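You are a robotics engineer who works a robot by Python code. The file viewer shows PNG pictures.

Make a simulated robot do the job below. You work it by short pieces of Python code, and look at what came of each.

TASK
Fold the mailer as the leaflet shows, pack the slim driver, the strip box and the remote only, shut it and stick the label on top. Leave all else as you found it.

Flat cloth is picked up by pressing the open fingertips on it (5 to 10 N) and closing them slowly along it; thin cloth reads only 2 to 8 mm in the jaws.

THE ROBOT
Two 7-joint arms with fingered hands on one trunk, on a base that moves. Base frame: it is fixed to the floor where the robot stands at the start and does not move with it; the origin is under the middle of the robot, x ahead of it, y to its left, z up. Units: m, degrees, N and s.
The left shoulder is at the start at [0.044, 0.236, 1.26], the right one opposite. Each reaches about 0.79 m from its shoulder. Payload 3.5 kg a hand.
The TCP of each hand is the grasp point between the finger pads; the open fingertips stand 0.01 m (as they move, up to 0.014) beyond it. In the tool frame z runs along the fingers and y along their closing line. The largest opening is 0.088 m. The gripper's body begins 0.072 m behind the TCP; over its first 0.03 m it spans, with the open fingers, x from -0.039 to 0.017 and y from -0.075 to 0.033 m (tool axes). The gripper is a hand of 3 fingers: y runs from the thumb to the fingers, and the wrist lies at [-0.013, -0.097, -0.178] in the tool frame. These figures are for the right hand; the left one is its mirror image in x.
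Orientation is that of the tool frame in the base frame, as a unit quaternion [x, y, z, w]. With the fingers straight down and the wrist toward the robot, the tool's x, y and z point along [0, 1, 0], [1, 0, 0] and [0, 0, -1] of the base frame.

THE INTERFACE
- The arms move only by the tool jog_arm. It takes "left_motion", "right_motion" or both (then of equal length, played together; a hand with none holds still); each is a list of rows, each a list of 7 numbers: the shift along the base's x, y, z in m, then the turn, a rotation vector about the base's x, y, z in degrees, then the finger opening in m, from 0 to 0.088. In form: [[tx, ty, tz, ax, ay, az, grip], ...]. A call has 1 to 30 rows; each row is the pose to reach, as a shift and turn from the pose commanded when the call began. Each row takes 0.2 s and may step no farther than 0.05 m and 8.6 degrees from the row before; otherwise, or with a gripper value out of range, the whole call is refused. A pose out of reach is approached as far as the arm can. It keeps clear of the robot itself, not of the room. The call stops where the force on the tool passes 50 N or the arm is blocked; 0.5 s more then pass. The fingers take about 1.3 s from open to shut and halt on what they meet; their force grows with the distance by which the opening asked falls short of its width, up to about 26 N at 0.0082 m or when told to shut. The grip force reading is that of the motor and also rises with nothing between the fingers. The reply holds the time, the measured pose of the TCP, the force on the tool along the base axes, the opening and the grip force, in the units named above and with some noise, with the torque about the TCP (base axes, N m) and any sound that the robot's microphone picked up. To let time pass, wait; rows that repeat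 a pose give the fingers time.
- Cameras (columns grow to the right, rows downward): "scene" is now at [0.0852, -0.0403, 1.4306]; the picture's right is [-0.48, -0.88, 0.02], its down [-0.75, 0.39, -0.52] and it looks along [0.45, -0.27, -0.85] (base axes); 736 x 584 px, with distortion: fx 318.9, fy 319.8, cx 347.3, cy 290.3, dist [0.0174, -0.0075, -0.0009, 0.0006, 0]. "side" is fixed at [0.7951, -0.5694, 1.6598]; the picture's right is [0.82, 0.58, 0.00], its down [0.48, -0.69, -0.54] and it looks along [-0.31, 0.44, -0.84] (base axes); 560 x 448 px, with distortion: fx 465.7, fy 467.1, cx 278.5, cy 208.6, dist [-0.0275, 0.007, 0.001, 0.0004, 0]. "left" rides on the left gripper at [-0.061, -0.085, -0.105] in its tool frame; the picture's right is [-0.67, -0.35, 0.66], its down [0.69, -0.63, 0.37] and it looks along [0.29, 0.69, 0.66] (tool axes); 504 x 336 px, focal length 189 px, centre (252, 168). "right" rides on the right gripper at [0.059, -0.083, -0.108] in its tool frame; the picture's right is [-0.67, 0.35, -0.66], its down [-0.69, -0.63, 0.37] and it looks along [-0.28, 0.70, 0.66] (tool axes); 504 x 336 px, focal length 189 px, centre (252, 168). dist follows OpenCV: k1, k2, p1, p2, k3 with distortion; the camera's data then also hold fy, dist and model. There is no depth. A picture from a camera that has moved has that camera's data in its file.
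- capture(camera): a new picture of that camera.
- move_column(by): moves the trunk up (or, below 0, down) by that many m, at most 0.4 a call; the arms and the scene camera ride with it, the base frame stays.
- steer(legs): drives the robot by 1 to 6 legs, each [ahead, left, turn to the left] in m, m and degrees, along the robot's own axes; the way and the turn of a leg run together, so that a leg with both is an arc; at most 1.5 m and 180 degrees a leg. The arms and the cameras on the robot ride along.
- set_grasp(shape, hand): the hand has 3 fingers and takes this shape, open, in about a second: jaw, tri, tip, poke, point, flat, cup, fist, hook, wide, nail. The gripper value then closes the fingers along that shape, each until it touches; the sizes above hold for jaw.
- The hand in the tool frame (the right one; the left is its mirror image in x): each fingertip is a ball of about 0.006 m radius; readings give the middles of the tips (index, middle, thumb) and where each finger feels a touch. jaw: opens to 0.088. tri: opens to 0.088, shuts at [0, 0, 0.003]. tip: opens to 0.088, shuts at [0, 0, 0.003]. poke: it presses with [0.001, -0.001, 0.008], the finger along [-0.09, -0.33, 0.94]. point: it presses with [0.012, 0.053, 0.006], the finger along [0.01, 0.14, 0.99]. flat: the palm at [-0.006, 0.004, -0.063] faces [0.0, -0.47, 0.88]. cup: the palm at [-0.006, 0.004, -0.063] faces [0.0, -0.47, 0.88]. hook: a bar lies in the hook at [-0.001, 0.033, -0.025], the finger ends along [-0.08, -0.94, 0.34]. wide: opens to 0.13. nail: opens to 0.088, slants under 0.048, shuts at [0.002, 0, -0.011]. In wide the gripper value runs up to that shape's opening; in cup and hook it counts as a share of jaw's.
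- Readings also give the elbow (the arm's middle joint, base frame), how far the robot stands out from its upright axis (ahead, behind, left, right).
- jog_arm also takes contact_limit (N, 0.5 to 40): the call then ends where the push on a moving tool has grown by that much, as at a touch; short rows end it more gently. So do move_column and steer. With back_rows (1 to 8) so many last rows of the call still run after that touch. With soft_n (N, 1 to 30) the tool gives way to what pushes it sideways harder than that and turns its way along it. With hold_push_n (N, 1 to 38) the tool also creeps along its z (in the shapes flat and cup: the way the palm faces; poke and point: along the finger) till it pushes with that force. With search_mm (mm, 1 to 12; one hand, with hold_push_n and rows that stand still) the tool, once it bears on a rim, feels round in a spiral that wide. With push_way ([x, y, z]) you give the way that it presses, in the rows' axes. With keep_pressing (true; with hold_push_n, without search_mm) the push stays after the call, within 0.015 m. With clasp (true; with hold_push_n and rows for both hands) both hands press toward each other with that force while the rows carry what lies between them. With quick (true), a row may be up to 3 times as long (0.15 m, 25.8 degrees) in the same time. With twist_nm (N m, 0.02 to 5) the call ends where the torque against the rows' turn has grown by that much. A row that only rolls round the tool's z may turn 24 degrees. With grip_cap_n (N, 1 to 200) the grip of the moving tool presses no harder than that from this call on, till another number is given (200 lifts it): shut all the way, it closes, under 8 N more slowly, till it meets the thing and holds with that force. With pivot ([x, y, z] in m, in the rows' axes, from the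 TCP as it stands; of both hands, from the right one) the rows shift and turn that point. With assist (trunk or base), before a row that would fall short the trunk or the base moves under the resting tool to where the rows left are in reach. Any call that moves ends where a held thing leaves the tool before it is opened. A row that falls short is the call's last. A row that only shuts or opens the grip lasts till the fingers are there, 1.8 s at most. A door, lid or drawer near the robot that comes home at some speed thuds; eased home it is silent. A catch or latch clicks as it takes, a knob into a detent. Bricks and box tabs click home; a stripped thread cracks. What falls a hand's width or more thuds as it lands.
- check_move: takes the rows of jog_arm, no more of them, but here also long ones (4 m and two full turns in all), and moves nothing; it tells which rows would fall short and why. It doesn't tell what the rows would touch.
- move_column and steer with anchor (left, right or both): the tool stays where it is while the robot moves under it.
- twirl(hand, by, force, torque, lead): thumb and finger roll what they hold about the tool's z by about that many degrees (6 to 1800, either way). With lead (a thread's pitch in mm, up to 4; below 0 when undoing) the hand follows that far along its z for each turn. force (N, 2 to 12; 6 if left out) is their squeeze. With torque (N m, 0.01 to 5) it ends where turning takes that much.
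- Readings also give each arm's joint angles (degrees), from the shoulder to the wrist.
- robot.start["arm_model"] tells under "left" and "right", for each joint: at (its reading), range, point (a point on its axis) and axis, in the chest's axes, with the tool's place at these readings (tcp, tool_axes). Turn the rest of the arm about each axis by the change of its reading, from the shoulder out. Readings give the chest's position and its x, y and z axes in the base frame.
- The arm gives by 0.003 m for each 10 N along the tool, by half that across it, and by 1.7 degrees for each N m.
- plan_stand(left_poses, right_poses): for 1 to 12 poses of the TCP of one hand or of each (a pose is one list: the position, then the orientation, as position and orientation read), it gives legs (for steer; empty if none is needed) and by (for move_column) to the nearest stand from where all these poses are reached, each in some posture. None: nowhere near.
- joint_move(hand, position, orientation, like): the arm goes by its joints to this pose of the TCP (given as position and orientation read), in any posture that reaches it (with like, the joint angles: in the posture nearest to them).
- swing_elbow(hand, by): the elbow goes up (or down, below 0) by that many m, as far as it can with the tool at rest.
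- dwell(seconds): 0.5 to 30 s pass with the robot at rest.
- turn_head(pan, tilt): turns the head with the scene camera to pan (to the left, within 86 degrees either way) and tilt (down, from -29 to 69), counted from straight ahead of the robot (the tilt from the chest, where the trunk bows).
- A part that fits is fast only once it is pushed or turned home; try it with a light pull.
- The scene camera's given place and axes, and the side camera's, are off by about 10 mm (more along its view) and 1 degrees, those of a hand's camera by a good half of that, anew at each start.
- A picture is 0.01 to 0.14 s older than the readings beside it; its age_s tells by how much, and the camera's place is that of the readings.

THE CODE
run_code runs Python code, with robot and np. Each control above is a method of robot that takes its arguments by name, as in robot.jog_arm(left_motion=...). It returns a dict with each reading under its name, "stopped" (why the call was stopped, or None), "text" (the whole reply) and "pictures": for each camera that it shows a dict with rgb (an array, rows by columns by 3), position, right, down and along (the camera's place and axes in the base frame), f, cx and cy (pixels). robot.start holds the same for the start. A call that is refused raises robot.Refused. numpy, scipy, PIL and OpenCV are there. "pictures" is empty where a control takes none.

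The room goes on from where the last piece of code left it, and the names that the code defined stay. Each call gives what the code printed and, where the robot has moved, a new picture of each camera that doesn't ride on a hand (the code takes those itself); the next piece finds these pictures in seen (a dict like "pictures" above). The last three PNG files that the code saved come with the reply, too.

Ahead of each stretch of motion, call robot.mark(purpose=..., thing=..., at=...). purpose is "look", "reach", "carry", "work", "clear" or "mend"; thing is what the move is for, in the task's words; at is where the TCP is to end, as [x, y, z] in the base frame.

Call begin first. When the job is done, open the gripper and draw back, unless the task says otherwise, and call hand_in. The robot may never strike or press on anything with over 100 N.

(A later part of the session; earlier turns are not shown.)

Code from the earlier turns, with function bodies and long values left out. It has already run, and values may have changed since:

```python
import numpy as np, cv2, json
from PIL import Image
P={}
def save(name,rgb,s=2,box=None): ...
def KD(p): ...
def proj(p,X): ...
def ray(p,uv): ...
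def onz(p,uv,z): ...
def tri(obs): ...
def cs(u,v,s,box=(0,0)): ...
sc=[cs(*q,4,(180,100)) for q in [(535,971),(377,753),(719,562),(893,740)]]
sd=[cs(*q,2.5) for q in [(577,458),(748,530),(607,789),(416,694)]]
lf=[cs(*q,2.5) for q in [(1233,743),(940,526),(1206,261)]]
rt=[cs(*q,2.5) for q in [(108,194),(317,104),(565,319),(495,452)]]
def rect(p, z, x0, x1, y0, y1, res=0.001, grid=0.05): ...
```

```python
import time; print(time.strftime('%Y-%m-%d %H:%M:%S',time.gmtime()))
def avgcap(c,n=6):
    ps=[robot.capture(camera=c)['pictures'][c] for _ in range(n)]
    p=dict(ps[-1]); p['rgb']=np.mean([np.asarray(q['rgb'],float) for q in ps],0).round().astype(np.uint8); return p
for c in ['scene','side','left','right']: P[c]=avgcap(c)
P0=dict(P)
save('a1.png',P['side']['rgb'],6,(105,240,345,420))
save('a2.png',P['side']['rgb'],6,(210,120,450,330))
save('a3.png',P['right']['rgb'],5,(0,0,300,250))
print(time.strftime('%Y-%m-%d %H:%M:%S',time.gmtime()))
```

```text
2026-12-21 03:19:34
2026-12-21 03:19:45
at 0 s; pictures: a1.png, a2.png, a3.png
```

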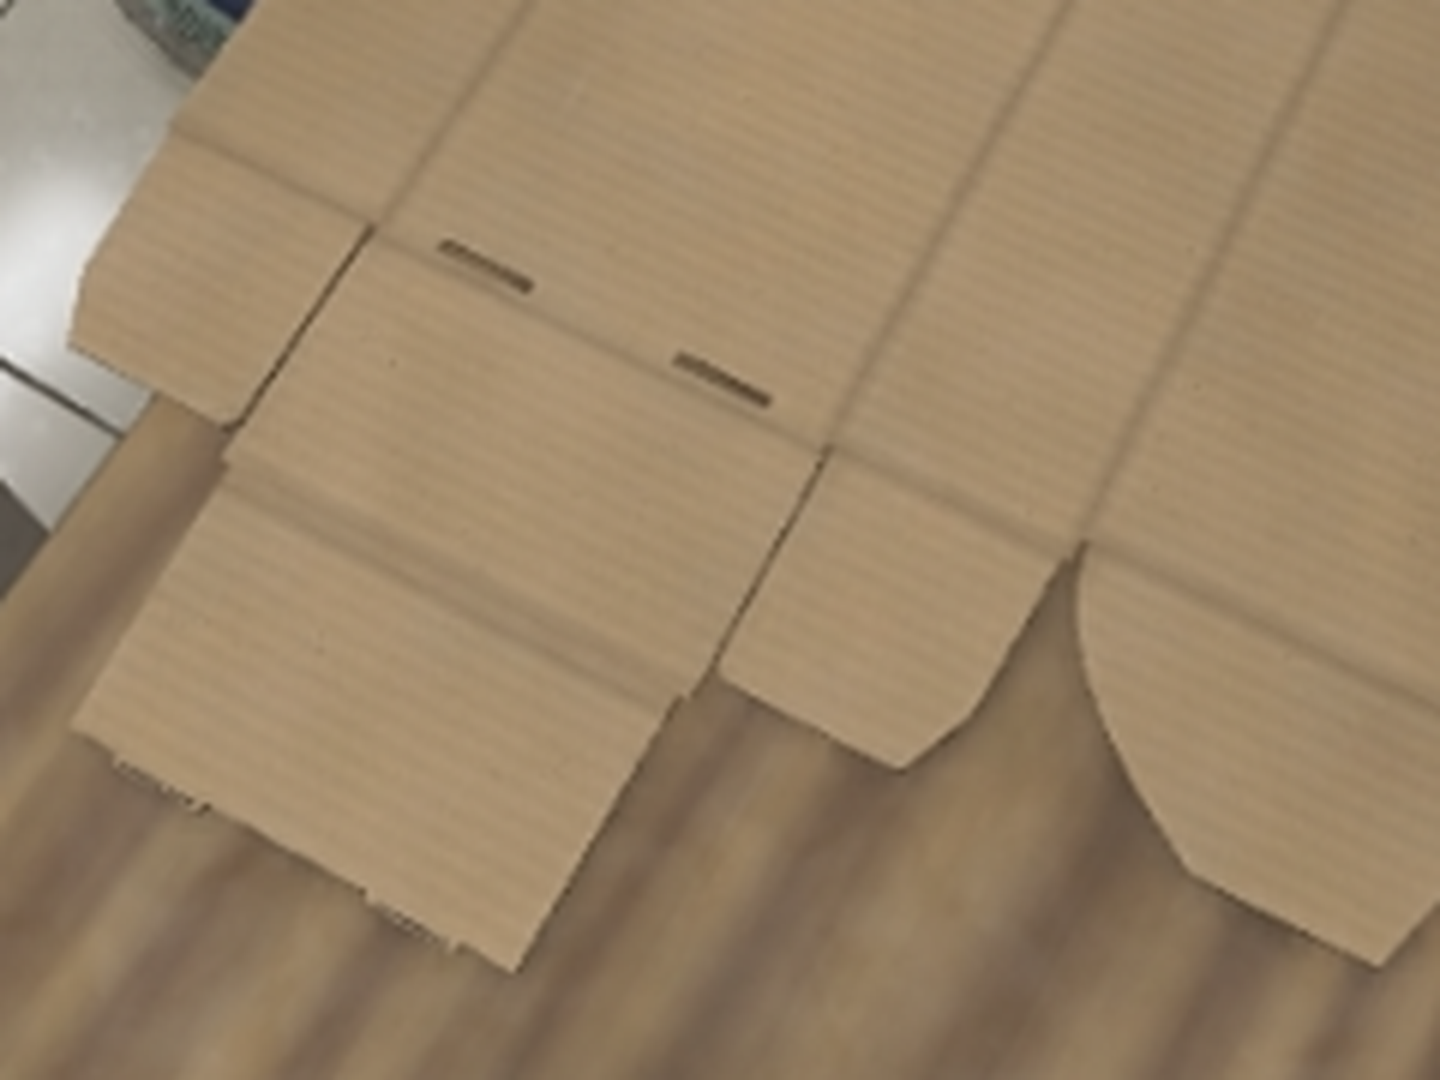

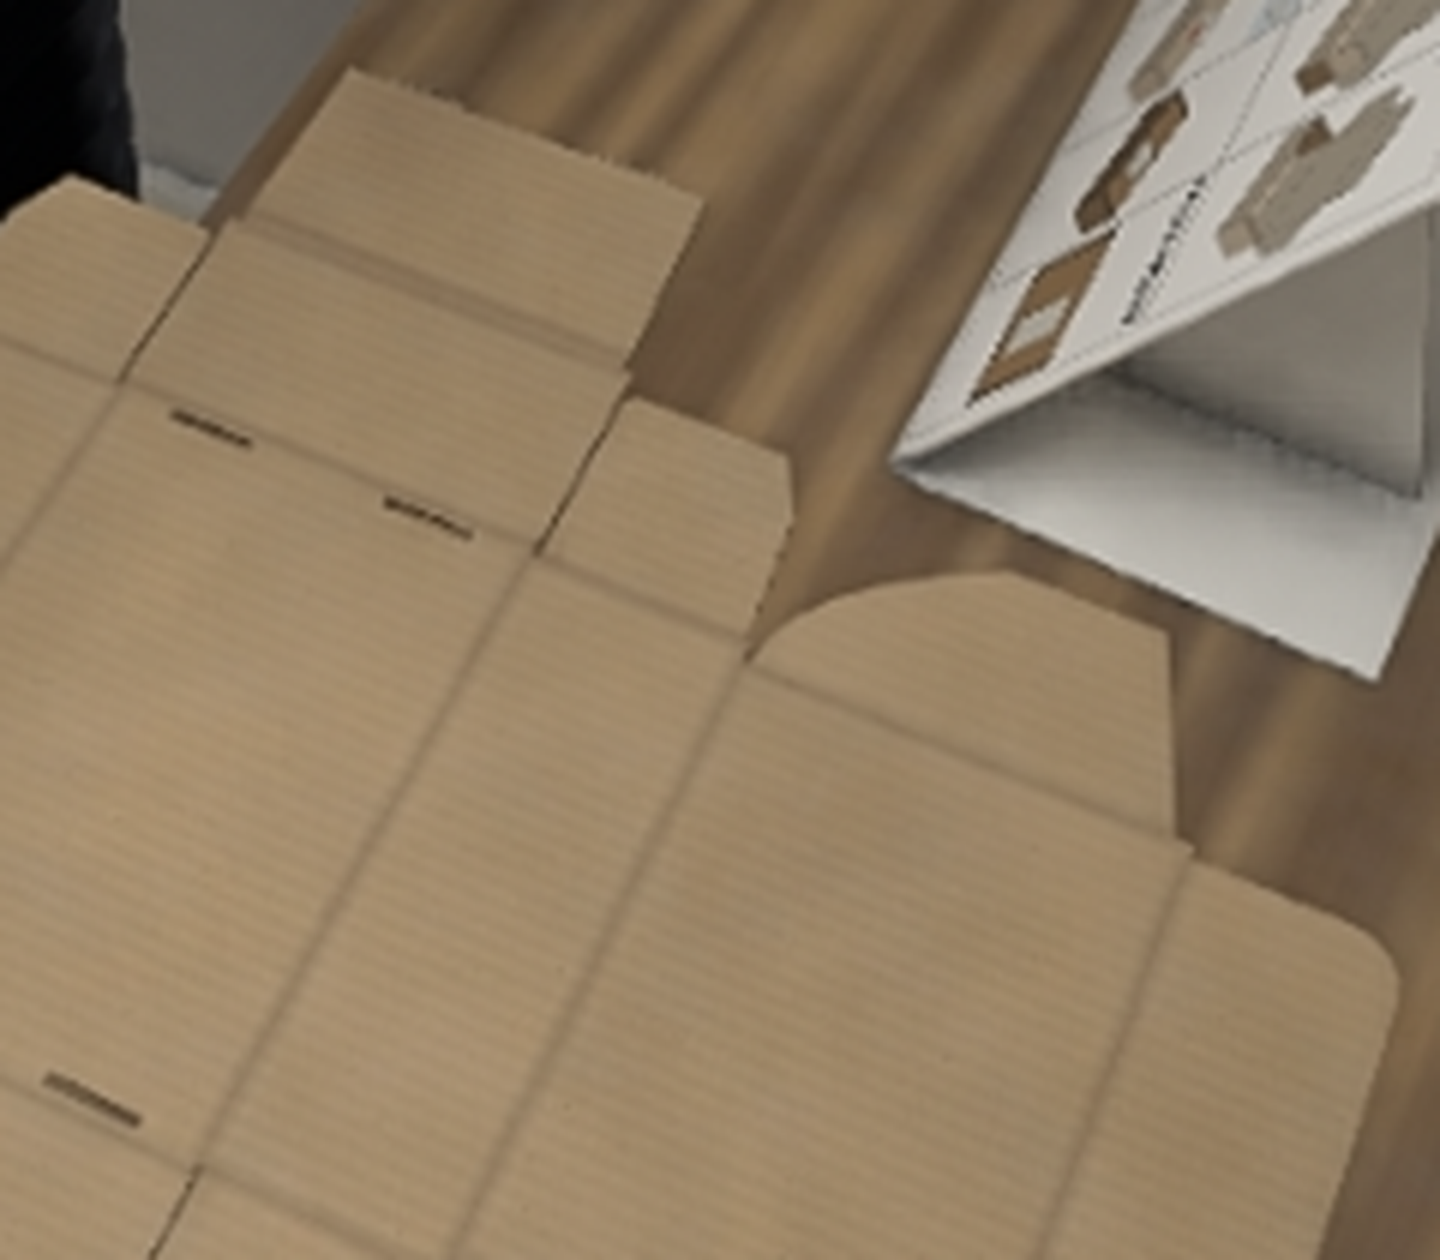

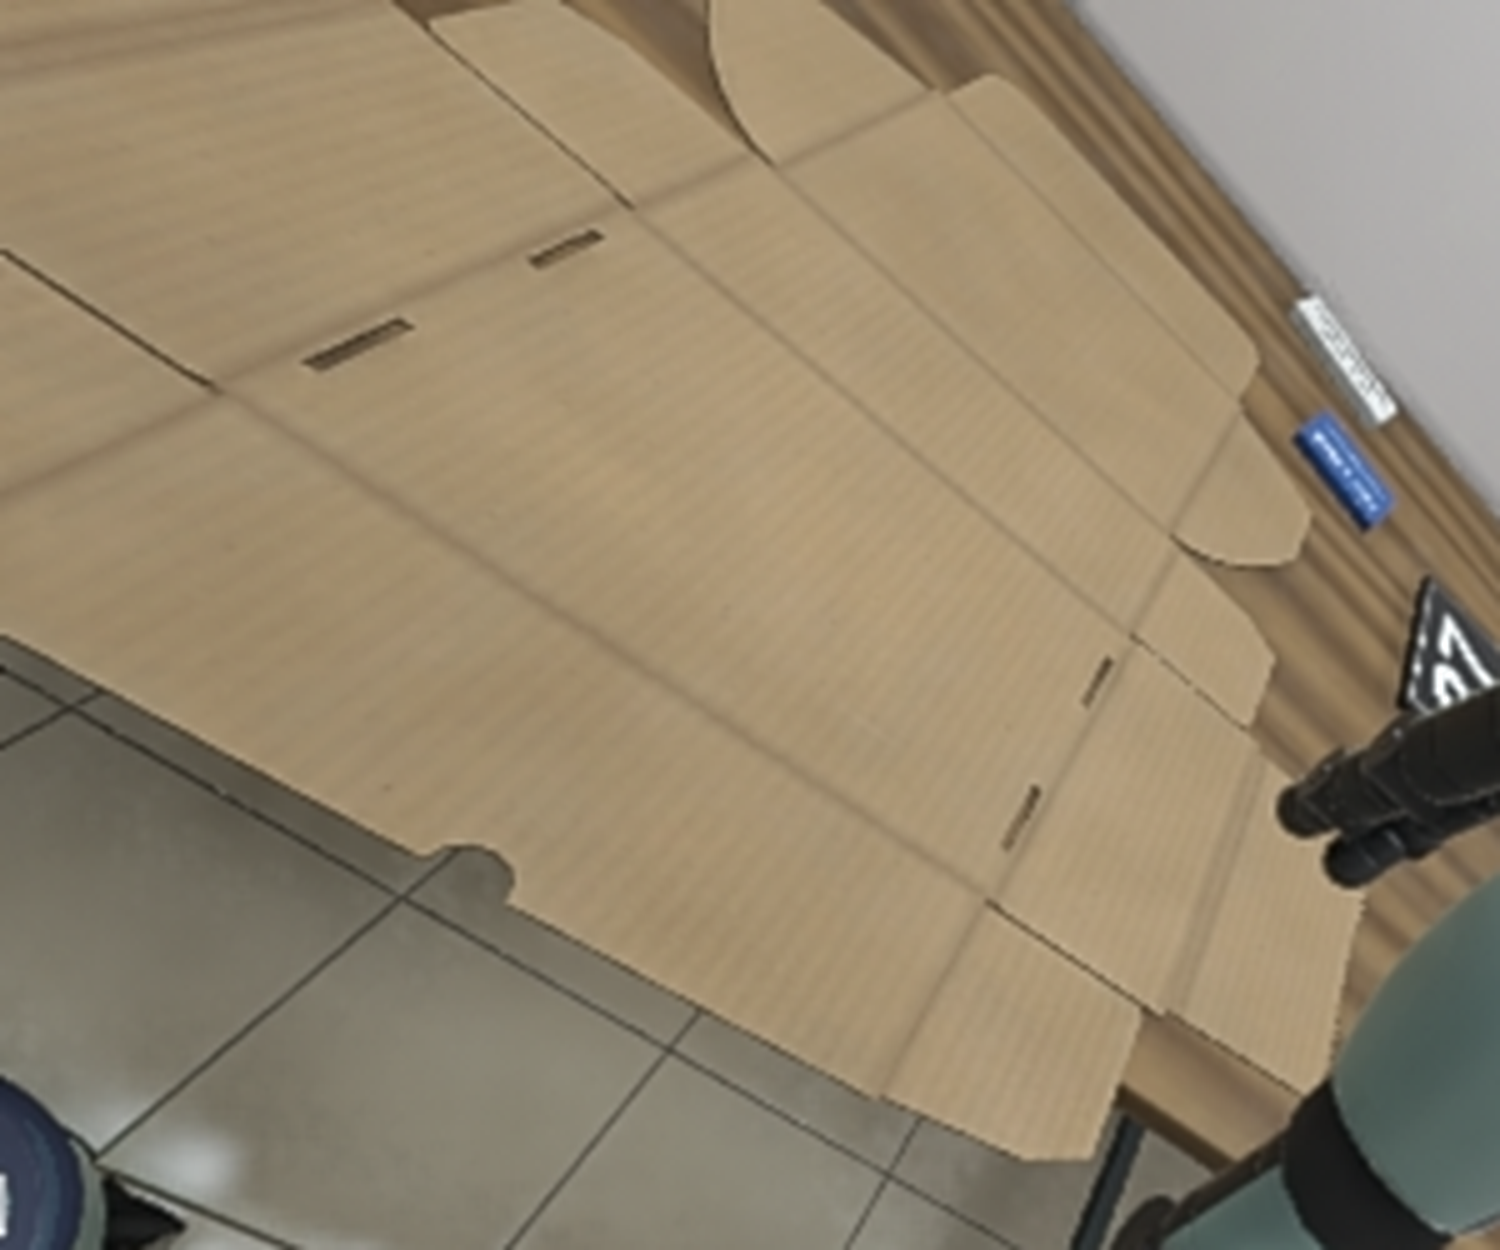

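```python
from scipy.optimize import least_squares
from scipy.spatial.transform import Rotation as Rot
S4=lambda u,v:cs(u,v,4,(180,100)); D25=lambda u,v:cs(u,v,2.5); D1=lambda u,v:cs(u,v,6,(105,240)); D2=lambda u,v:cs(u,v,6,(210,120)); R5=lambda u,v:cs(u,v,5); L25=D25
obs={
'FL':dict(scene=S4(535,971),side=D2(121,383),right=R5(220,391),left=L25(1233,743)),
'BL':dict(scene=S4(377,753),side=D2(537,556),right=R5(634,208),left=L25(940,526)),
'BR':dict(scene=S4(719,562),side=D1(829,446),right=R5(1130,636),left=L25(1206,261)),
'FR':dict(scene=S4(893,740),side=D1(372,227),right=R5(987,902)),
'rollL_b':dict(scene=S4(95,925),side=D2(702,202),left=L25(799,681)),
'rollL_f':dict(scene=S4(225,1159),side=D2(350,67)),
'rollR_b':dict(scene=S4(926,457),side=D1(516,973)),
'sideL_b':dict(scene=S4(242,830),side=D2(633,375),left=L25(864,602)),
'sideR_b':dict(scene=S4(823,506),side=D1(692,700),right=R5(1260,742)),
'sideR_f':dict(scene=S4(999,675),side=D1(222,461),right=R5(1165,1016)),
'earBL1':dict(scene=S4(204,741),side=D2(790,457),left=L25(813,537)),
'earBR1':dict(scene=S4(752,454),side=D1(902,770),right=R5(1275,657),left=L25(1176,153)),
'earFL1':dict(scene=S4(476,1164),side=D2(72,173)),
'earFR1':dict(scene=S4(1064,750),side=D1(68,345),right=R5(1090,1158)),
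'frontR':dict(scene=S4(986,835),side=D1(169,126),right=R5(878,1098)),
'hingeL':dict(scene=S4(321,653),side=D2(747,661),right=R5(773,166),left=L25(860,456)),
'hingeR':dict(scene=S4(634,491),side=D1(1086,541),right=R5(1171,537),left=L25(1061,239)),
'lidL':dict(scene=S4(209,495),side=D2(1190,852),right=R5(942,92),left=L25(753,376)),
'lidR':dict(scene=S4(505,359),side=D25(924,921),right=R5(1240,403),left=L25(895,206)),
'wingL1':dict(scene=S4(120,577),side=D2(1168,632),left=L25(728,439)),
'wingR1':dict(scene=S4(617,343),side=D1(1380,969),right=R5(1311,513),left=L25(980,146)),
'wingR2':dict(scene=S4(663,387),side=D1(1190,873),right=R5(1298,557),left=L25(1040,152)),
'slotLf0':dict(scene=S4(518,935),side=D2(171,413),right=R5(308,367),left=L25(1184,695)),
'slotLf1':dict(scene=S4(484,888),side=D2(252,444),right=R5(408,322),left=L25(1112,645)),
'slotLb0':dict(scene=S4(434,819),side=D2(385,501),right=R5(532,264),left=L25(1020,577)),
'slotLb1':dict(scene=S4(404,776),side=D2(472,537),right=R5(601,234),left=L25(973,541)),
'slotRf0':dict(scene=S4(862,716),side=D1(441,243),right=R5(1006,848)),
'slotRf1':dict(scene=S4(825,680),side=D1(532,290),right=R5(1037,787)),
'slotRb0':dict(scene=S4(770,622),side=D1(676,356),right=R5(1085,706)),
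'slotRb1':dict(scene=S4(736,589),side=D1(771,404),right=R5(1111,658)),
}
def adj(p,d):
    q=dict(p); K,D,R,c=KD(p)
    R2=Rot.from_rotvec(d[3:6]).as_matrix()@R   # rotation in camera frame
    q['right'],q['down'],q['along']=R2; q['position']=c+R.T@d[:3]; return q
cams=['scene','side','left','right']; names=list(obs)
sig={'scene':[.006,.006,.01]+[.01]*3,'side':[.006,.006,.01]+[.01]*3,'left':[.004]*3+[.006]*3,'right':[.004]*3+[.006]*3}
X0=np.array([tri([(P0[c],uv) for c,uv in obs[n].items()])[0] for n in names])
flat=[i for i,n in enumerate(names) if n in('FL','BL','BR','FR') or n.startswith('slot')]
def res(v):
    d=v[:24].reshape(4,6); X=v[24:].reshape(-1,3); r=[]
    for k,c in enumerate(cams):
        q=adj(P0[c],d[k]); idx=[i for i,n in enumerate(names) if c in obs[n]]
        r+=list(((proj(q,X[idx])-np.array([obs[names[i]][c] for i in idx]))/0.35).ravel()); r+=list(d[k]/sig[c])
    r+=list((X[flat,2]-X[flat,2].mean())/0.0003)
    return np.array(r)
s=least_squares(res,np.r_[np.zeros(24),X0.ravel()],loss='soft_l1',x_scale=0.001)
dcam=dict(zip(cams,s.x[:24].reshape(4,6))); XB=dict(zip(names,s.x[24:].reshape(-1,3)))
np.set_printoptions(precision=4,suppress=True,linewidth=150)
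print(np.sqrt(np.mean(res(s.x)**2)));print(dcam)
for n in names: print(n,XB[n])
```

```text
0.7317237740182642
{'scene': array([ 0.0118,  0.0061, -0.0071, -0.0135,  0.0119,  0.0113]), 'side': array([-0.0019,  0.0011,  0.0119,  0.0023, -0.0036, -0.0048]), 'left': array([-0.0025, -0.0029,  0.0074,  0.0004,  0.0062,  0.0065]), 'right': array([ 0.0004, -0.0004, -0.002 ,  0.0031, -0.0032, -0.0074])}
FL [ 0.3452 -0.1187  0.7871]
BL [ 0.5171 -0.0926  0.7869]
BR [ 0.5555 -0.3474  0.787 ]
FR [ 0.3838 -0.3745  0.7871]
rollL_b [0.4807 0.0839 0.7856]
rollL_f [0.3243 0.0598 0.7874]
rollR_b [ 0.5767 -0.5267  0.7863]
sideL_b [ 0.5026 -0.0041  0.7858]
sideR_b [ 0.5697 -0.4358  0.7869]
sideR_f [ 0.3986 -0.463   0.7863]
earBL1 [ 0.5714 -0.0029  0.7868]
earBR1 [ 0.6347 -0.416   0.7866]
earFL1 [ 0.2651 -0.0496  0.7872]
earFR1 [ 0.3301 -0.4634  0.7873]
frontR [ 0.3012 -0.3866  0.787 ]
hingeL [ 0.6037 -0.0868  0.7861]
hingeR [ 0.6408 -0.3264  0.7863]
lidL [ 0.7673 -0.064   0.7854]
lidR [ 0.8046 -0.2985  0.7857]
wingL1 [0.7215 0.0086 0.7866]
wingR1 [ 0.7821 -0.3825  0.7863]
wingR2 [ 0.7229 -0.3911  0.788 ]
slotLf0 [ 0.369  -0.1191  0.7871]
slotLf1 [ 0.4036 -0.1137  0.7872]
slotLb0 [ 0.4586 -0.1052  0.7871]
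slotLb1 [ 0.4938 -0.1004  0.7871]
slotRf0 [ 0.4075 -0.3665  0.7872]
slotRf1 [ 0.4421 -0.3608  0.787 ]
slotRb0 [ 0.4965 -0.3525  0.7871]
slotRb1 [ 0.5317 -0.3471  0.7871]
at 0 s; pictures: none, as the robot has not moved
```

```python
def cal(p,c): return adj(p,dcam[c])
C0={c:cal(P0[c],c) for c in cams}
cen=np.mean([XB[n] for n in('FL','BL','BR','FR')],0)
uu=(XB['BL']-XB['FL']+XB['BR']-XB['FR']);vv=(XB['FL']-XB['FR']+XB['BL']-XB['BR'])
ang=0.5*(np.arctan2(uu[1],uu[0])+np.arctan2(-vv[0],vv[1])); print(cen,np.degrees(ang))
def Rz(a): return Rot.from_euler('z',a,degrees=True).as_matrix()
RB=Rz(np.degrees(ang))
for n in names: print(n,RB.T@(XB[n]-cen))
B=lambda X:(np.array(X)-cen)@RB
print('table edge',B(onz(C0['scene'],[S4(222,1195),S4(405,1085),S4(1040,712),S4(1195,620)],0.785)))
print('table corners',onz(C0['scene'],[S4(818,43),(21,524),(4,365)],0.785))
print('tuck',B(onz(C0['side'],[D25(1108,712),D25(1035,945),D25(1085,683),D25(1005,955)],0.787)))
print('wing',B(onz(C0['side'],[D1(1080,620),D1(1105,730),D1(1145,810),D1(1190,873),D1(1380,969),D25(912,920)],0.787)))
print('ear',B(onz(C0['side'],[D1(722,675),D1(902,770),D1(970,718),D1(1062,560),D1(85,270)],0.787)))
print('creases',B(onz(C0['side'],[D1(440,560),D1(430,585),D1(600,340),D1(950,500),D1(270,178),D1(72,728),D1(115,765),D1(205,810),D1(1250,620)],0.787)))
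save('a1.png',P0['scene']['rgb'],2)
```

```text
[ 0.4504 -0.2333  0.787 ] 8.687420404402808
FL [-0.0867  0.1292  0.    ]
BL [ 0.0872  0.129  -0.0001]
BR [ 0.0866 -0.1286 -0.    ]
FR [-0.0871 -0.1295  0.0001]
rollL_b [ 0.0778  0.309  -0.0014]
rollL_f [-0.0804  0.3088  0.0004]
rollR_b [ 0.0805 -0.3091 -0.0007]
sideL_b [ 0.0862  0.2186 -0.0012]
sideR_b [ 0.0873 -0.2182 -0.0002]
sideR_f [-0.0859 -0.2192 -0.0007]
earBL1 [ 0.1544  0.2095 -0.0002]
earBR1 [ 0.1546 -0.2084 -0.0004]
earFL1 [-0.1554  0.2095  0.0002]
earFR1 [-0.1536 -0.2093  0.0003]
frontR [-0.1706 -0.129  -0.    ]
hingeL [ 0.1737  0.1217 -0.001 ]
hingeR [ 0.1742 -0.1208 -0.0007]
lidL [ 0.3389  0.1194 -0.0016]
lidR [ 0.3403 -0.118  -0.0013]
wingL1 [ 0.3046  0.1982 -0.0004]
wingR1 [ 0.3053 -0.1976 -0.0007]
wingR2 [ 0.2455 -0.1971  0.001 ]
slotLf0 [-0.0632  0.1252  0.0001]
slotLf1 [-0.0282  0.1253  0.0002]
slotLb0 [0.0274 0.1254 0.0001]
slotLb1 [0.0629 0.1249 0.0001]
slotRf0 [-0.0625 -0.1252  0.0002]
slotRf1 [-0.0274 -0.1248 -0.    ]
slotRb0 [ 0.0276 -0.1248  0.0001]
slotRb1 [ 0.0632 -0.1248  0.0001]
table edge [[-0.0948  0.3177 -0.002 ]
 [-0.0993  0.2176 -0.002 ]
 [-0.1235 -0.2189 -0.002 ]
 [-0.1303 -0.3534 -0.002 ]]
table corners [[ 1.0725 -0.7345  0.785 ]
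 [ 0.274   0.43    0.785 ]
 [ 0.5883  0.4631  0.785 ]]
tuck [[ 0.417   0.1    -0.    ]
 [ 0.4183 -0.099  -0.    ]
 [ 0.3934  0.1165 -0.    ]
 [ 0.4011 -0.115  -0.    ]]
wing [[ 0.1832 -0.144  -0.    ]
 [ 0.2045 -0.1709 -0.    ]
 [ 0.2254 -0.1869 -0.    ]
 [ 0.245  -0.1974 -0.    ]
 [ 0.3058 -0.1975 -0.    ]
 [ 0.3327 -0.1211 -0.    ]]
ear [[ 0.0919 -0.2076 -0.    ]
 [ 0.1547 -0.2085 -0.    ]
 [ 0.1661 -0.1857 -0.    ]
 [ 0.17   -0.1295 -0.    ]
 [-0.1647 -0.1851 -0.    ]]
creases [[-0.0052 -0.2156 -0.    ]
 [-0.0038 -0.2237 -0.    ]
 [ 0.0022 -0.1304 -0.    ]
 [ 0.1297 -0.1277 -0.    ]
 [-0.1284 -0.1299 -0.    ]
 [-0.0779 -0.3094 -0.    ]
 [-0.0596 -0.3125 -0.    ]
 [-0.0274 -0.3113 -0.    ]
 [ 0.2306 -0.1208 -0.    ]]
at 0 s; pictures: a1.png
```

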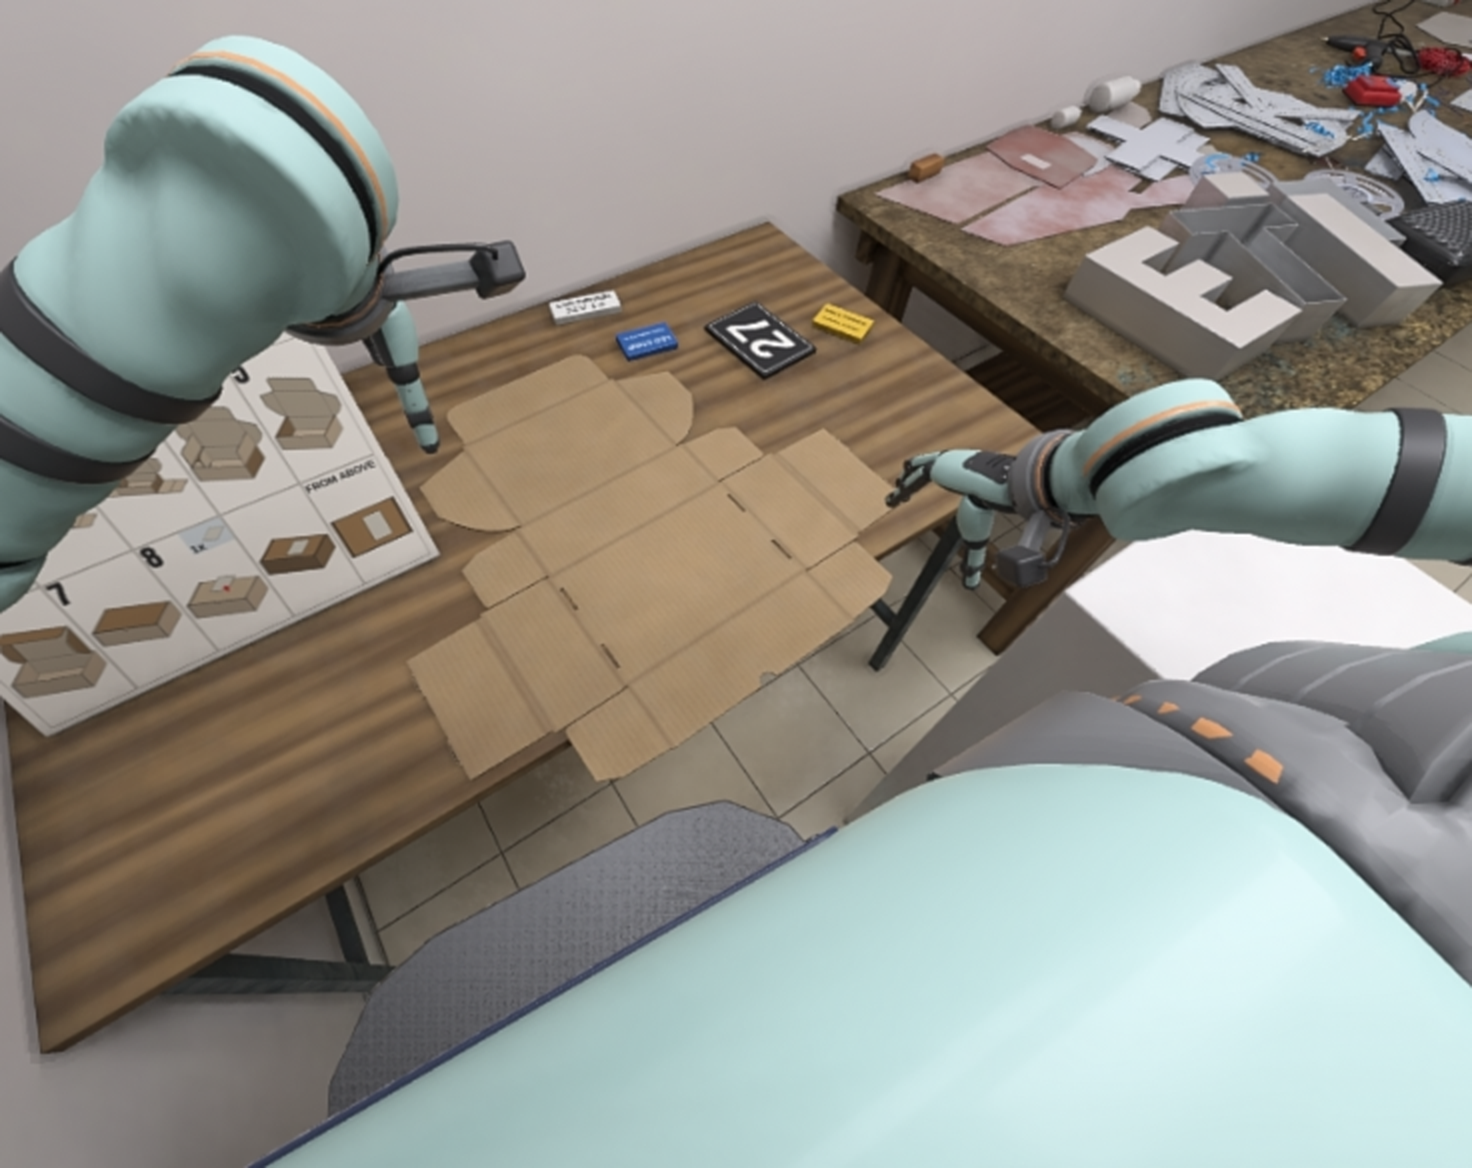

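```python
S2=lambda u,v:cs(u,v,2)
print('cab corner',tri([(C0['scene'],S2(1066,594)),(C0['side'],D25(47,567))]))
print('cab floor',onz(C0['right'],[D25(252,738)],0))
zc=tri([(C0['scene'],S2(1066,594)),(C0['side'],D25(47,567))])[0][2]
print('cab top',onz(C0['scene'],[S2(1130,543),S2(1400,562),S2(1470,610),S2(1170,678)],zc))
print('plate',tri([(C0['scene'],S2(725,801)),(C0['side'],D25(378,207))]),tri([(C0['scene'],S2(425,943)),(C0['side'],D25(547,62))]))
A3=lambda u,v:cs(u,v,6,(350,10))
print('leaf BR',tri([(C0['scene'],S2(439,555)),(C0['side'],A3(52,1120)),(C0['left'],D25(779,520))]))
print('leaf TR',tri([(C0['side'],A3(667,828)),(C0['left'],D25(540,335))]))
print('leaf BL',tri([(C0['scene'],S2(48,736)),(C0['side'],A3(415,445)),(C0['left'],D25(537,764))]))
print('leaf base',onz(C0['side'],[A3(538,1340),A3(838,600)],0.787))
print('remote',onz(C0['side'],[A3(990,688),A3(1068,690),A3(1106,842),A3(1022,838)],0.795))
print('disp base',onz(C0['side'],[A3(727,1388),A3(1025,1527)],0.785))
print('left wall foot',onz(C0['side'],[A3(10,260),A3(440,410),A3(850,555),A3(1255,695)],0.785))
print('back edge',onz(C0['side'],[A3(1255,1040),A3(1115,1540),D25(1220,1110)],0.785))
AM=robot.start['arm_model']
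def fk(side,q,chest=None):
    m=AM[side]; T=np.eye(4); pts=[];axs=[]
    for i in range(7):
        a=np.array(m['axis'][i]);a=a/np.linalg.norm(a);p=np.array(m['point'][i])
        pts.append(T[:3,:3]@p+T[:3,3]);axs.append(T[:3,:3]@a)
        R=Rot.from_rotvec(a*np.radians(q[i]-m['at'][i])).as_matrix();Ti=np.eye(4);Ti[:3,:3]=R;Ti[:3,3]=p-R@p;T=T@Ti
    p=T[:3,:3]@np.array(m['tcp'])+T[:3,3];R=T[:3,:3]@np.array(m['tool_axes']).T
    pts=np.array(pts);axs=np.array(axs)
    if chest is not None:
        c,Rc=chest;p=c+Rc@p;R=Rc@R;pts=c+pts@Rc.T;axs=axs@Rc.T
    return p,R,pts,axs
def chest_of(r): return np.array(r['chest position']),np.array(r['chest axes']).T
for sd_ in('left','right'):
    p,R,pts,axs=fk(sd_,robot.start[sd_+'_joint angles'],chest_of(robot.start));print(p);print((pts-p)@R);print(axs@R)
```

```text
cab corner (array([ 0.179 , -0.4875,  0.9473]), [0.0003, 0.0003])
cab floor [[ 0.1761 -0.4822  0.    ]]
cab top [[ 0.1936 -0.5829  0.9473]
 [ 0.0634 -0.7915  0.9473]
 [ 0.0027 -0.7973  0.9473]
 [ 0.0794 -0.5041  0.9473]]
plate (array([ 0.1559, -0.1176,  0.9875]), [0.0039, 0.0039]) (array([0.1667, 0.085 , 1.0034]), [0.0101, 0.0101])
leaf BR (array([0.604 , 0.0146, 0.7896]), [0.0009, 0.0008, 0.0014])
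leaf TR (array([0.7528, 0.0311, 1.0424]), [0.0003, 0.0003])
leaf BL (array([0.5587, 0.4227, 0.7907]), [0.0008, 0.0001, 0.0007])
leaf base [[0.7922 0.0339 0.787 ]
 [0.7477 0.4446 0.787 ]]
remote [[0.8185 0.4236 0.795 ]
 [0.8457 0.4414 0.795 ]
 [0.8849 0.3697 0.795 ]
 [0.8564 0.3522 0.795 ]]
disp base [[0.8555 0.0556 0.785 ]
 [0.9614 0.0631 0.785 ]]
left wall foot [[0.3465 0.434  0.785 ]
 [0.5565 0.4564 0.785 ]
 [0.7421 0.4759 0.785 ]
 [0.9124 0.4964 0.785 ]]
back edge [[ 0.9654  0.3165  0.785 ]
 [ 0.9887  0.076   0.785 ]
 [ 1.0296 -0.2939  0.785 ]]
[ 0.4652 -0.0314  1.1348]
[[ 0.2039 -0.4404 -0.1134]
 [ 0.267  -0.4206 -0.1267]
 [ 0.2752 -0.3344 -0.1007]
 [ 0.2691 -0.1275 -0.052 ]
 [ 0.1852 -0.0985 -0.0884]
 [ 0.0126 -0.0969 -0.1779]
 [ 0.0126 -0.0638 -0.1339]]
[[-0.9552 -0.0133  0.2956]
 [-0.2857  0.3019 -0.9095]
 [-0.0923 -0.9533 -0.2874]
 [-0.4509 -0.2173  0.8657]
 [ 0.8878 -0.0083  0.4602]
 [ 0.5554 -0.8316  0.0003]
 [-0.     -0.6017 -0.7987]]
[ 0.2642 -0.3831  0.9987]
[[ 0.2098 -0.2392 -0.2494]
 [ 0.1453 -0.256  -0.2594]
 [ 0.0605 -0.2856 -0.2684]
 [-0.1474 -0.3302 -0.2778]
 [-0.1206 -0.2459 -0.2405]
 [-0.0127 -0.0968 -0.1778]
 [-0.0127 -0.0637 -0.1338]]
[[-0.956   0.0129 -0.2932]
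 [ 0.2533 -0.4682 -0.8465]
 [-0.9395 -0.3275 -0.1   ]
 [-0.0487  0.417  -0.9076]
 [ 0.555   0.7668  0.3225]
 [-0.3453  0.9352 -0.0784]
 [-0.      0.6019  0.7986]]
at 0 s; pictures: none, as the robot has not moved
```

```python
def unit(v): v=np.array(v,float); return v/np.linalg.norm(v)
def Rzy(z,y):
    z=unit(z); y=np.array(y,float); y=unit(y-z*(y@z)); return np.c_[np.cross(y,z),y,z]
def Rdown(yaw,tilt=0,lean=0):
    # tool z down, tool y at heading yaw; tilt>0 swings the fingers toward +y (wrist lower); lean rolls about tool y
    R=Rz(yaw)@Rzy([0,0,-1],[1,0,0])
    return R@Rot.from_euler('x',-tilt,degrees=True).as_matrix()@Rot.from_euler('y',lean,degrees=True).as_matrix()
def W(u,v,w=0): return cen+RB@np.array([u,v,w])
BY=np.degrees(ang)
def pose7(p,R): return [float(x) for x in np.r_[p,Rot.from_matrix(R).as_quat()]]
print(Rdown(0,30))
def ps(L=None,R=None):
    kw={}
    if L: kw['left_poses']=[pose7(*a) for a in L]
    if R: kw['right_poses']=[pose7(*a) for a in R]
    r=robot.plan_stand(**kw); print(r['text'][:600]); return r
hold=(W(0.02,0.03,0.008),Rdown(BY-80))
ps(L=[hold],R=[(W(-0.14,-0.07,0),Rdown(BY,45)),(W(-0.04,-0.07,0.06),Rdown(BY,0))])
ps(L=[hold],R=[(W(0.13,-0.13,0.05),RB@Rzy([0,1,-0.2],[0,0,-1])),(W(0.02,-0.13,0.06),RB@Rzy([0,1,-0.2],[1,0,0]))])
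ps(R=[([0.975,-0.33,0.8],Rdown(-7))])
ps(L=[([0.85,0.40,0.795],Rdown(30))])
ps(L=[([0.85,0.40,0.795],Rdown(30,-30))])
print('base',onz(C0['right'],[D25(52,600),D25(0,540),D25(92,610)],0.1),onz(C0['side'],[D25(292,530),D25(345,630)],0.1))
```

```text
[[ 0.     0.866  0.5  ]
 [ 1.     0.     0.   ]
 [ 0.     0.5   -0.866]]
legs: [[0.075, -0.075, 0.0]]
by: -0.1
legs: [[0.15, 0.0, 0.0]]
by: -0.2
legs: [[0.15, -0.15, 0.0], [0.0, 0.0, 30.0]]
by: -0.2
legs: [[0.225, 0.075, 0.0]]
by: -0.2
legs: [[0.225, 0.075, 0.0], [0.0, 0.0, -15.0]]
by: -0.2
base [[ 0.2021 -0.1489  0.1   ]
 [ 0.2282 -0.0523  0.1   ]
 [ 0.2129 -0.1898  0.1   ]] [[-0.2931 -0.1258  0.1   ]
 [-0.0996 -0.2064  0.1   ]]
at 0 s; pictures: scene, side
```

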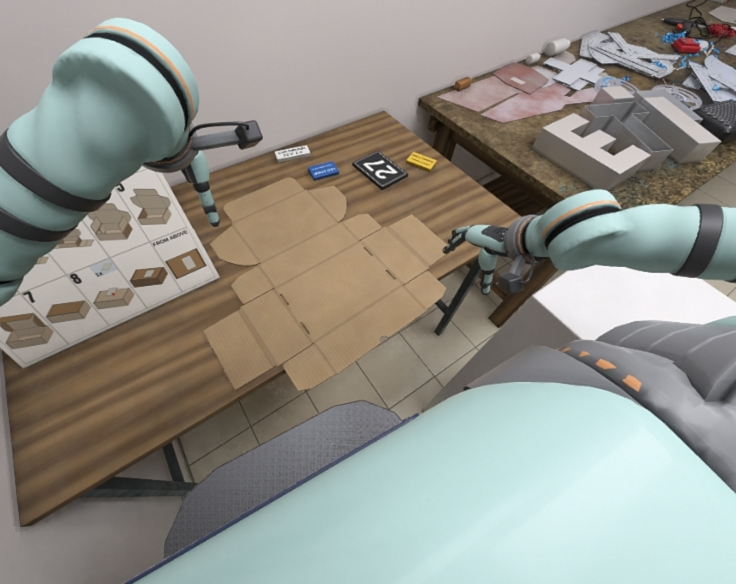

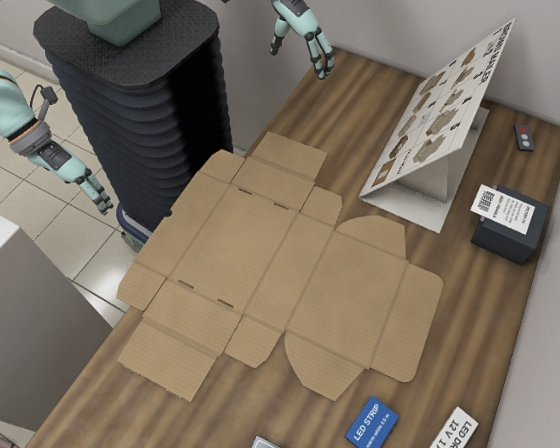

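```python
def rectq(p,o,ex,ey,w,h):
    a,b=np.meshgrid(np.linspace(0,1,w),np.linspace(0,1,h))
    X=o+a.reshape(-1,1)*ex+b.reshape(-1,1)*ey
    uv=proj(p,X).astype(np.float32).reshape(h,w,2)
    return cv2.remap(np.asarray(p['rgb']).astype(np.uint8),uv[...,0],uv[...,1],cv2.INTER_CUBIC)
LBR=np.array([0.604,0.0146,0.7896]);LTR=np.array([0.7528,0.0311,1.0424]);LBL=np.array([0.5587,0.4227,0.7907])
LTL=LBL+LTR-LBR
Image.fromarray(rectq(C0['side'],LTL,LBR-LBL,LBR-LTR,1100,790)).save('r1.png')
```

```text
at 0 s; pictures: r1.png
```

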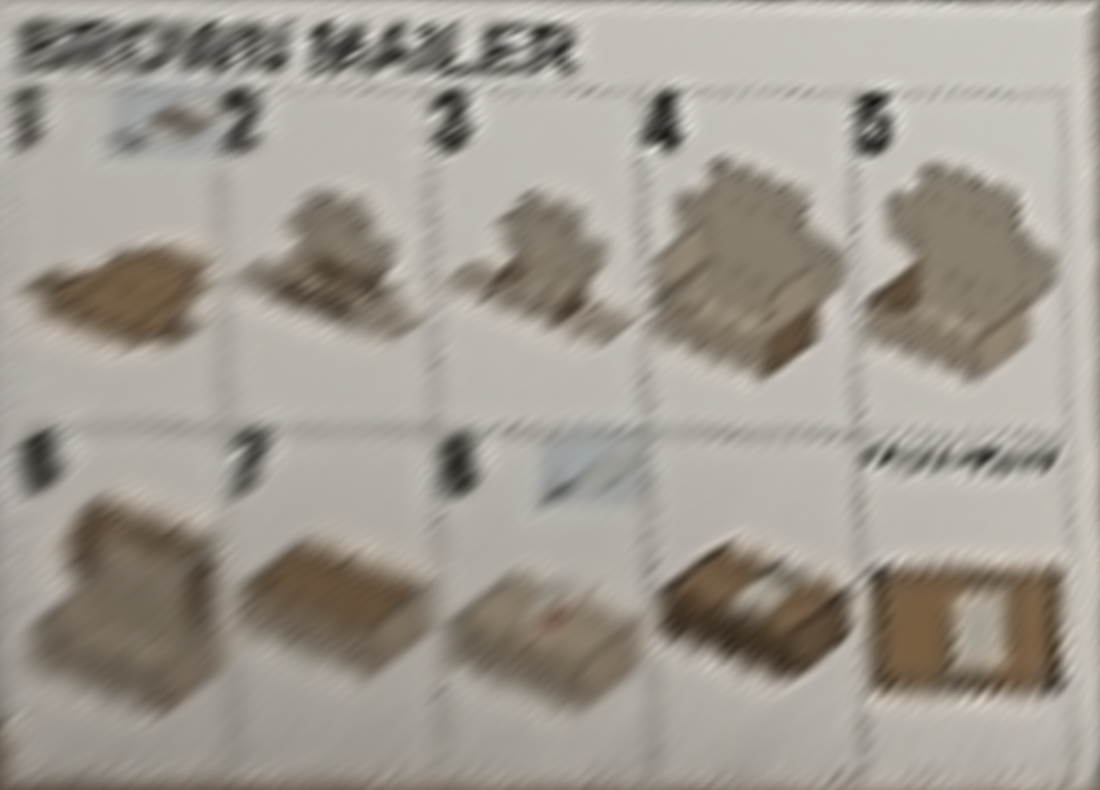

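```python
from scipy.spatial.transform import Slerp
ST={'r':robot.start}
def upd(r,show=True):
    ST['r']={**ST['r'],**{k:v for k,v in r.items() if k!='pictures'}}
    if show: rep()
    return r
def rep():
    r=ST['r']; print('t',r['time_s'],'stopped:',r['stopped'])
    for s in('left','right'):
        print(' ',s[0],'p',np.array(r[s+'_position']),'box',B(r[s+'_position']),'F',r[s+'_force'],'M',r[s+'_moment'],'w',r[s+'_width'],'gf',r[s+'_gripper_force'],'\n     q',r[s+'_joint angles'],'el',r[s+'_elbow'])
    std=set(robot.start.keys())
    for l in r['text'].split('\n'):
        if l.split(':')[0] not in std: print('  >',l)
def cur(s): r=ST['r']; return np.array(r[s+'_position']),Rot.from_quat(r[s+'_orientation']).as_matrix()
G={'left':0.088,'right':0.088}
def cmdpose(s):
    p,R=cur(s); F=np.array(ST['r'][s+'_force'])
    if np.linalg.norm(F)>2.5:
        f=R.T@F; p=p-R@(f*np.array([.00015,.00015,.0003]))
    return p,R
def dense(s,wps,n=40):
    p0,R0=cmdpose(s); g0=G[s]; out=[(p0,R0,g0)]
    for w in wps:
        p1=p0 if w[0] is None else np.array(w[0],float); R1=R0 if len(w)<2 or w[1] is None else w[1]; g1=g0 if len(w)<3 or w[2] is None else w[2]
        sl=Slerp([0,1],Rot.from_matrix([R0,R1]))
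        for t in np.linspace(0,1,n+1)[1:]: out.append((p0+(p1-p0)*t,sl(t).as_matrix(),g0+(g1-g0)*t))
        p0,R0,g0=p1,R1,g1
    return out
def seglen(D,v,w):
    return np.array([max(np.linalg.norm(b[0]-a[0])/v,np.degrees(Rot.from_matrix(b[1]@a[1].T).magnitude())/w,abs(b[2]-a[2])/0.014,1e-6) for a,b in zip(D[:-1],D[1:])])
def resample(D,v,w,N=None,ease=True):
    S=np.r_[0,np.cumsum(seglen(D,v,w))]
    if N is None: N=int(np.ceil(S[-1]+(1.0 if ease else 0)-1e-6))
    N=max(N,1); wt=np.ones(N)
    if ease and N>=3: wt[0]=0.55; wt[-1]=0.45
    ts=np.cumsum(wt)/wt.sum()*S[-1]; out=[]
    for t in ts:
        i=min(max(np.searchsorted(S,t)-1,0),len(D)-2); f=min(max((t-S[i])/(S[i+1]-S[i]),0),1); a,b=D[i],D[i+1]
        out.append((a[0]+(b[0]-a[0])*f,Rot.from_rotvec(Rot.from_matrix(b[1]@a[1].T).as_rotvec()*f).as_matrix()@a[1],a[2]+(b[2]-a[2])*f))
    return out
def torows(s,poses):
    p0,R0=cmdpose(s)
    return [[float(x) for x in np.r_[p-p0,np.degrees(Rot.from_matrix(R@R0.T).as_rotvec()),min(max(g,0),0.13)]] for p,R,g in poses]
def plan(L=None,R=None,v=0.04,w=8.0,ease=True,hold=0):
    Ds={s:dense(s,x) for s,x in(('left',L),('right',R)) if x}
    N=max(len(resample(D,v,w,None,ease)) for D in Ds.values())
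    out={s:resample(D,v,w,N,ease) for s,D in Ds.items()}
    return {s:x+[x[-1]]*hold for s,x in out.items()}
def chk(L=None,R=None,v=0.04,w=8.0):
    pl=plan(L,R,v,w); n=len(list(pl.values())[0])
    if n>30: pl=plan(L,R,v*n/28,w*n/28)
    r=robot.check_move(**{s+'_motion':torows(s,x) for s,x in pl.items()}); print('check',n,'rows:',r['text'][:700]); return r
def runp(pl,show=True,**kw):
    n=len(list(pl.values())[0]); k=int(np.ceil(n/30)); m=int(np.ceil(n/k))
    for i in range(0,n,m):
        r=robot.jog_arm(**{s+'_motion':torows(s,x[i:i+m]) for s,x in pl.items()},**kw)
        for s,x in pl.items(): G[s]=x[i:i+m][-1][2]
        upd(r,False)
        if r['stopped']: break
    if show: rep()
    return r
def go(L=None,R=None,v=0.04,w=8.0,ease=True,hold=0,show=True,**kw): return runp(plan(L,R,v,w,ease,hold),show,**kw)
def mark(p,t,at): robot.mark(purpose=p,thing=t,at=[float(x) for x in at])
mark('reach','mailer',W(0.02,0.04,0.01))
r=upd(robot.move_column(by=-0.11))
print(r['chest position'],r['chest axes'],r['trunk travel left (down, up)'],r['stands out'])
L1=[(W(0.02,0.045,0.06),Rdown(BY-88)),(W(0.02,0.045,0.02),None)]
R1=[(W(-0.19,-0.07,0.05),Rdown(BY+5,25),0.04),(W(-0.18,-0.07,0.0),Rdown(BY+5,38),0.04)]
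chk(L1,R1)
```

```text
t 2.0 stopped: None
  l p [ 0.4648 -0.0329  1.023 ] box [0.0445 0.1959 0.236 ] F [-0.4, 0.4, -0.6] M [0.0, -0.02, 0.02] w 0.0876 gf 0.1 
     q [108.9, 35.6, -78.3, 109.6, 100.3, -107.1, 133.0] el [0.3708, 0.265, 1.2288]
  r p [ 0.2677 -0.3837  0.8632] box [-0.2033 -0.1211  0.0762] F [-0.4, 0.2, -0.7] M [-0.03, 0.01, -0.01] w 0.0879 gf 0.2 
     q [-66.5, 86.3, 39.0, 143.8, 52.7, -46.5, 68.6] el [-0.0295, -0.5303, 1.1913]
[0.0179, -0.0015, 1.1385] [[0.9883, 0.0002, -0.1526], [0.0, 1.0, 0.0015], [0.1526, -0.0015, 0.9883]] [-0.213, 0.241] [0.529, 0.23, 0.321, 0.595]
check 12 rows: right hand would fall short: row 2, 3, 4, 5, 6, 7 (row 2: joint 1, 4 at its end (1 is at the shoulder); short by 0.007 m and 4.0 degrees; another posture of the arm reaches the last pose; with assist the robot looks for a place from which the rows are in reach)
left fingertips at the last pose, as now bent (base frame): [[0.468, -0.234, 0.806], [0.482, -0.232, 0.805], [0.454, -0.136, 0.807]]
right fingertips at the last pose, as now bent (base frame): [[0.321, -0.315, 0.816], [0.325, -0.328, 0.816], [0.245, -0.338, 0.756]]
at 2 s; pictures: scene, side
```

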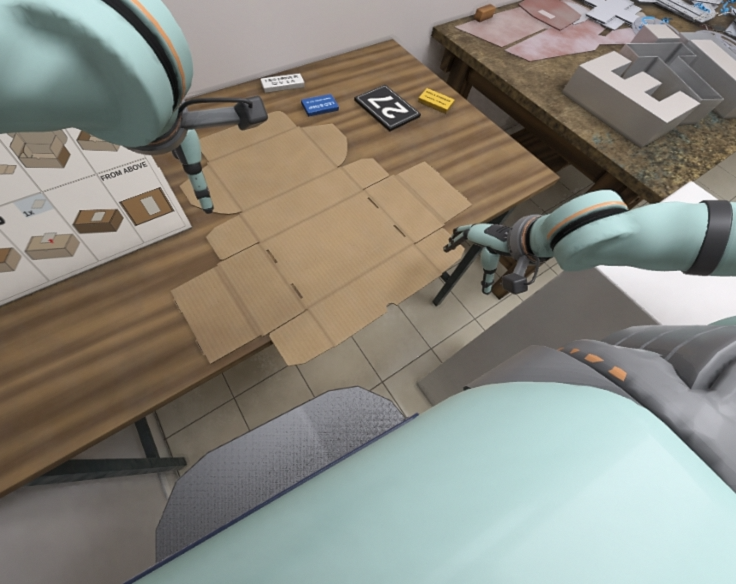

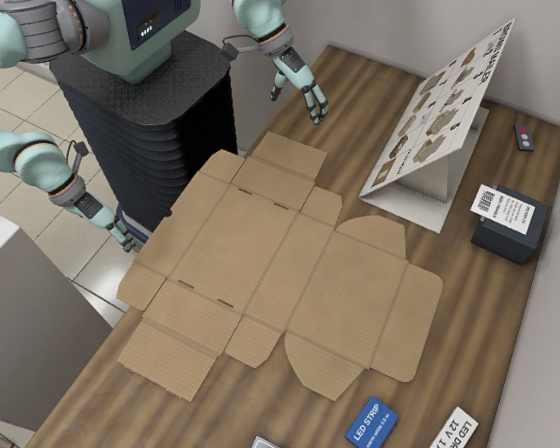

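```python
def ik(side,p,R,q0,chest,it=60,null=None):
    q=np.array(q0,float); lo,hi=np.array(AM[side]['range']).T
    for k in range(it):
        pp,RR,pts,axs=fk(side,q,chest)
        e=np.r_[p-pp,0.2*Rot.from_matrix(R@RR.T).as_rotvec()]
        J=np.r_[np.cross(axs,pp-pts).T,0.2*axs.T]
        Ji=J.T@np.linalg.inv(J@J.T+1e-5*np.eye(6)); dq=Ji@e
        m=(q-(lo+hi)/2)/((hi-lo)/2); g=-0.15*m**7 if k<it-8 else 0*m
        dq=dq+(np.eye(7)-np.linalg.pinv(J)@J)@g
        dq=np.degrees(dq); dq*=min(1,10/max(abs(dq).max(),1e-9)); q=np.clip(q+dq,lo,hi)
        if np.linalg.norm(e)<1e-4 and np.abs(dq).max()<0.05: break
    pp,RR,pts,axs=fk(side,q,chest)
    return q,np.linalg.norm(p-pp),np.degrees(Rot.from_matrix(R@RR.T).magnitude()),pts
R1=[([0.275,-0.375,0.825],Rdown(BY,14),0.06),(W(-0.20,-0.075,0.0),Rdown(BY+5,38),0.04)]
chk(L1,R1)
R2=R1+[(W(-0.14,-0.07,0.0),Rdown(BY+5,38)),(W(-0.12,-0.07,0.05),Rdown(BY+5,20)),(W(-0.04,-0.07,0.05),Rdown(BY+5,0))]
chk(None,R2)
q=ST['r']['right_joint angles']
for w in R2:
    q,e,a,pts=ik('right',np.array(w[0]),w[1],q,chest_of(ST['r'])); print(q.round(),round(e,4),round(a,1),'el',pts[3],'wr',pts[5])
```

```text
check 12 rows: every row is in reach
left fingertips at the last pose, as now bent (base frame): [[0.468, -0.234, 0.806], [0.482, -0.232, 0.805], [0.454, -0.136, 0.807]]
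right fingertips at the last pose, as now bent (base frame): [[0.302, -0.323, 0.816], [0.306, -0.336, 0.816], [0.226, -0.346, 0.756]]
check 13 rows: every row is in reach
right fingertips at the last pose, as now bent (base frame): [[0.468, -0.292, 0.835], [0.472, -0.305, 0.834], [0.373, -0.32, 0.836]]
[-51.  64.  15. 139.  27. -27.  47.] 0.0 0.0 el [-0.107  -0.4956  1.0889] wr [ 0.1415 -0.4083  0.9741]
[-47.  40.   2. 126.   1.  12.  25.] 0.0 0.0 el [-0.1638 -0.4138  1.0073] wr [ 0.0865 -0.394   0.8675]
[-36.  41.  -1. 125.   4.   1.  29.] 0.0 0.0 el [-0.1201 -0.4262  0.9682] wr [ 0.1451 -0.38    0.8675]
[-30.  62.   3. 139.  28. -36.  48.] 0.0 0.0 el [-0.0513 -0.5019  1.0241] wr [ 0.1979 -0.3689  0.971 ]
[ 12.  74. -20. 127.  63. -65.  56.] 0.0 0.0 el [ 0.1085 -0.5243  1.043 ] wr [ 0.3304 -0.3438  1.0148]
at 2 s; pictures: scene, side
```

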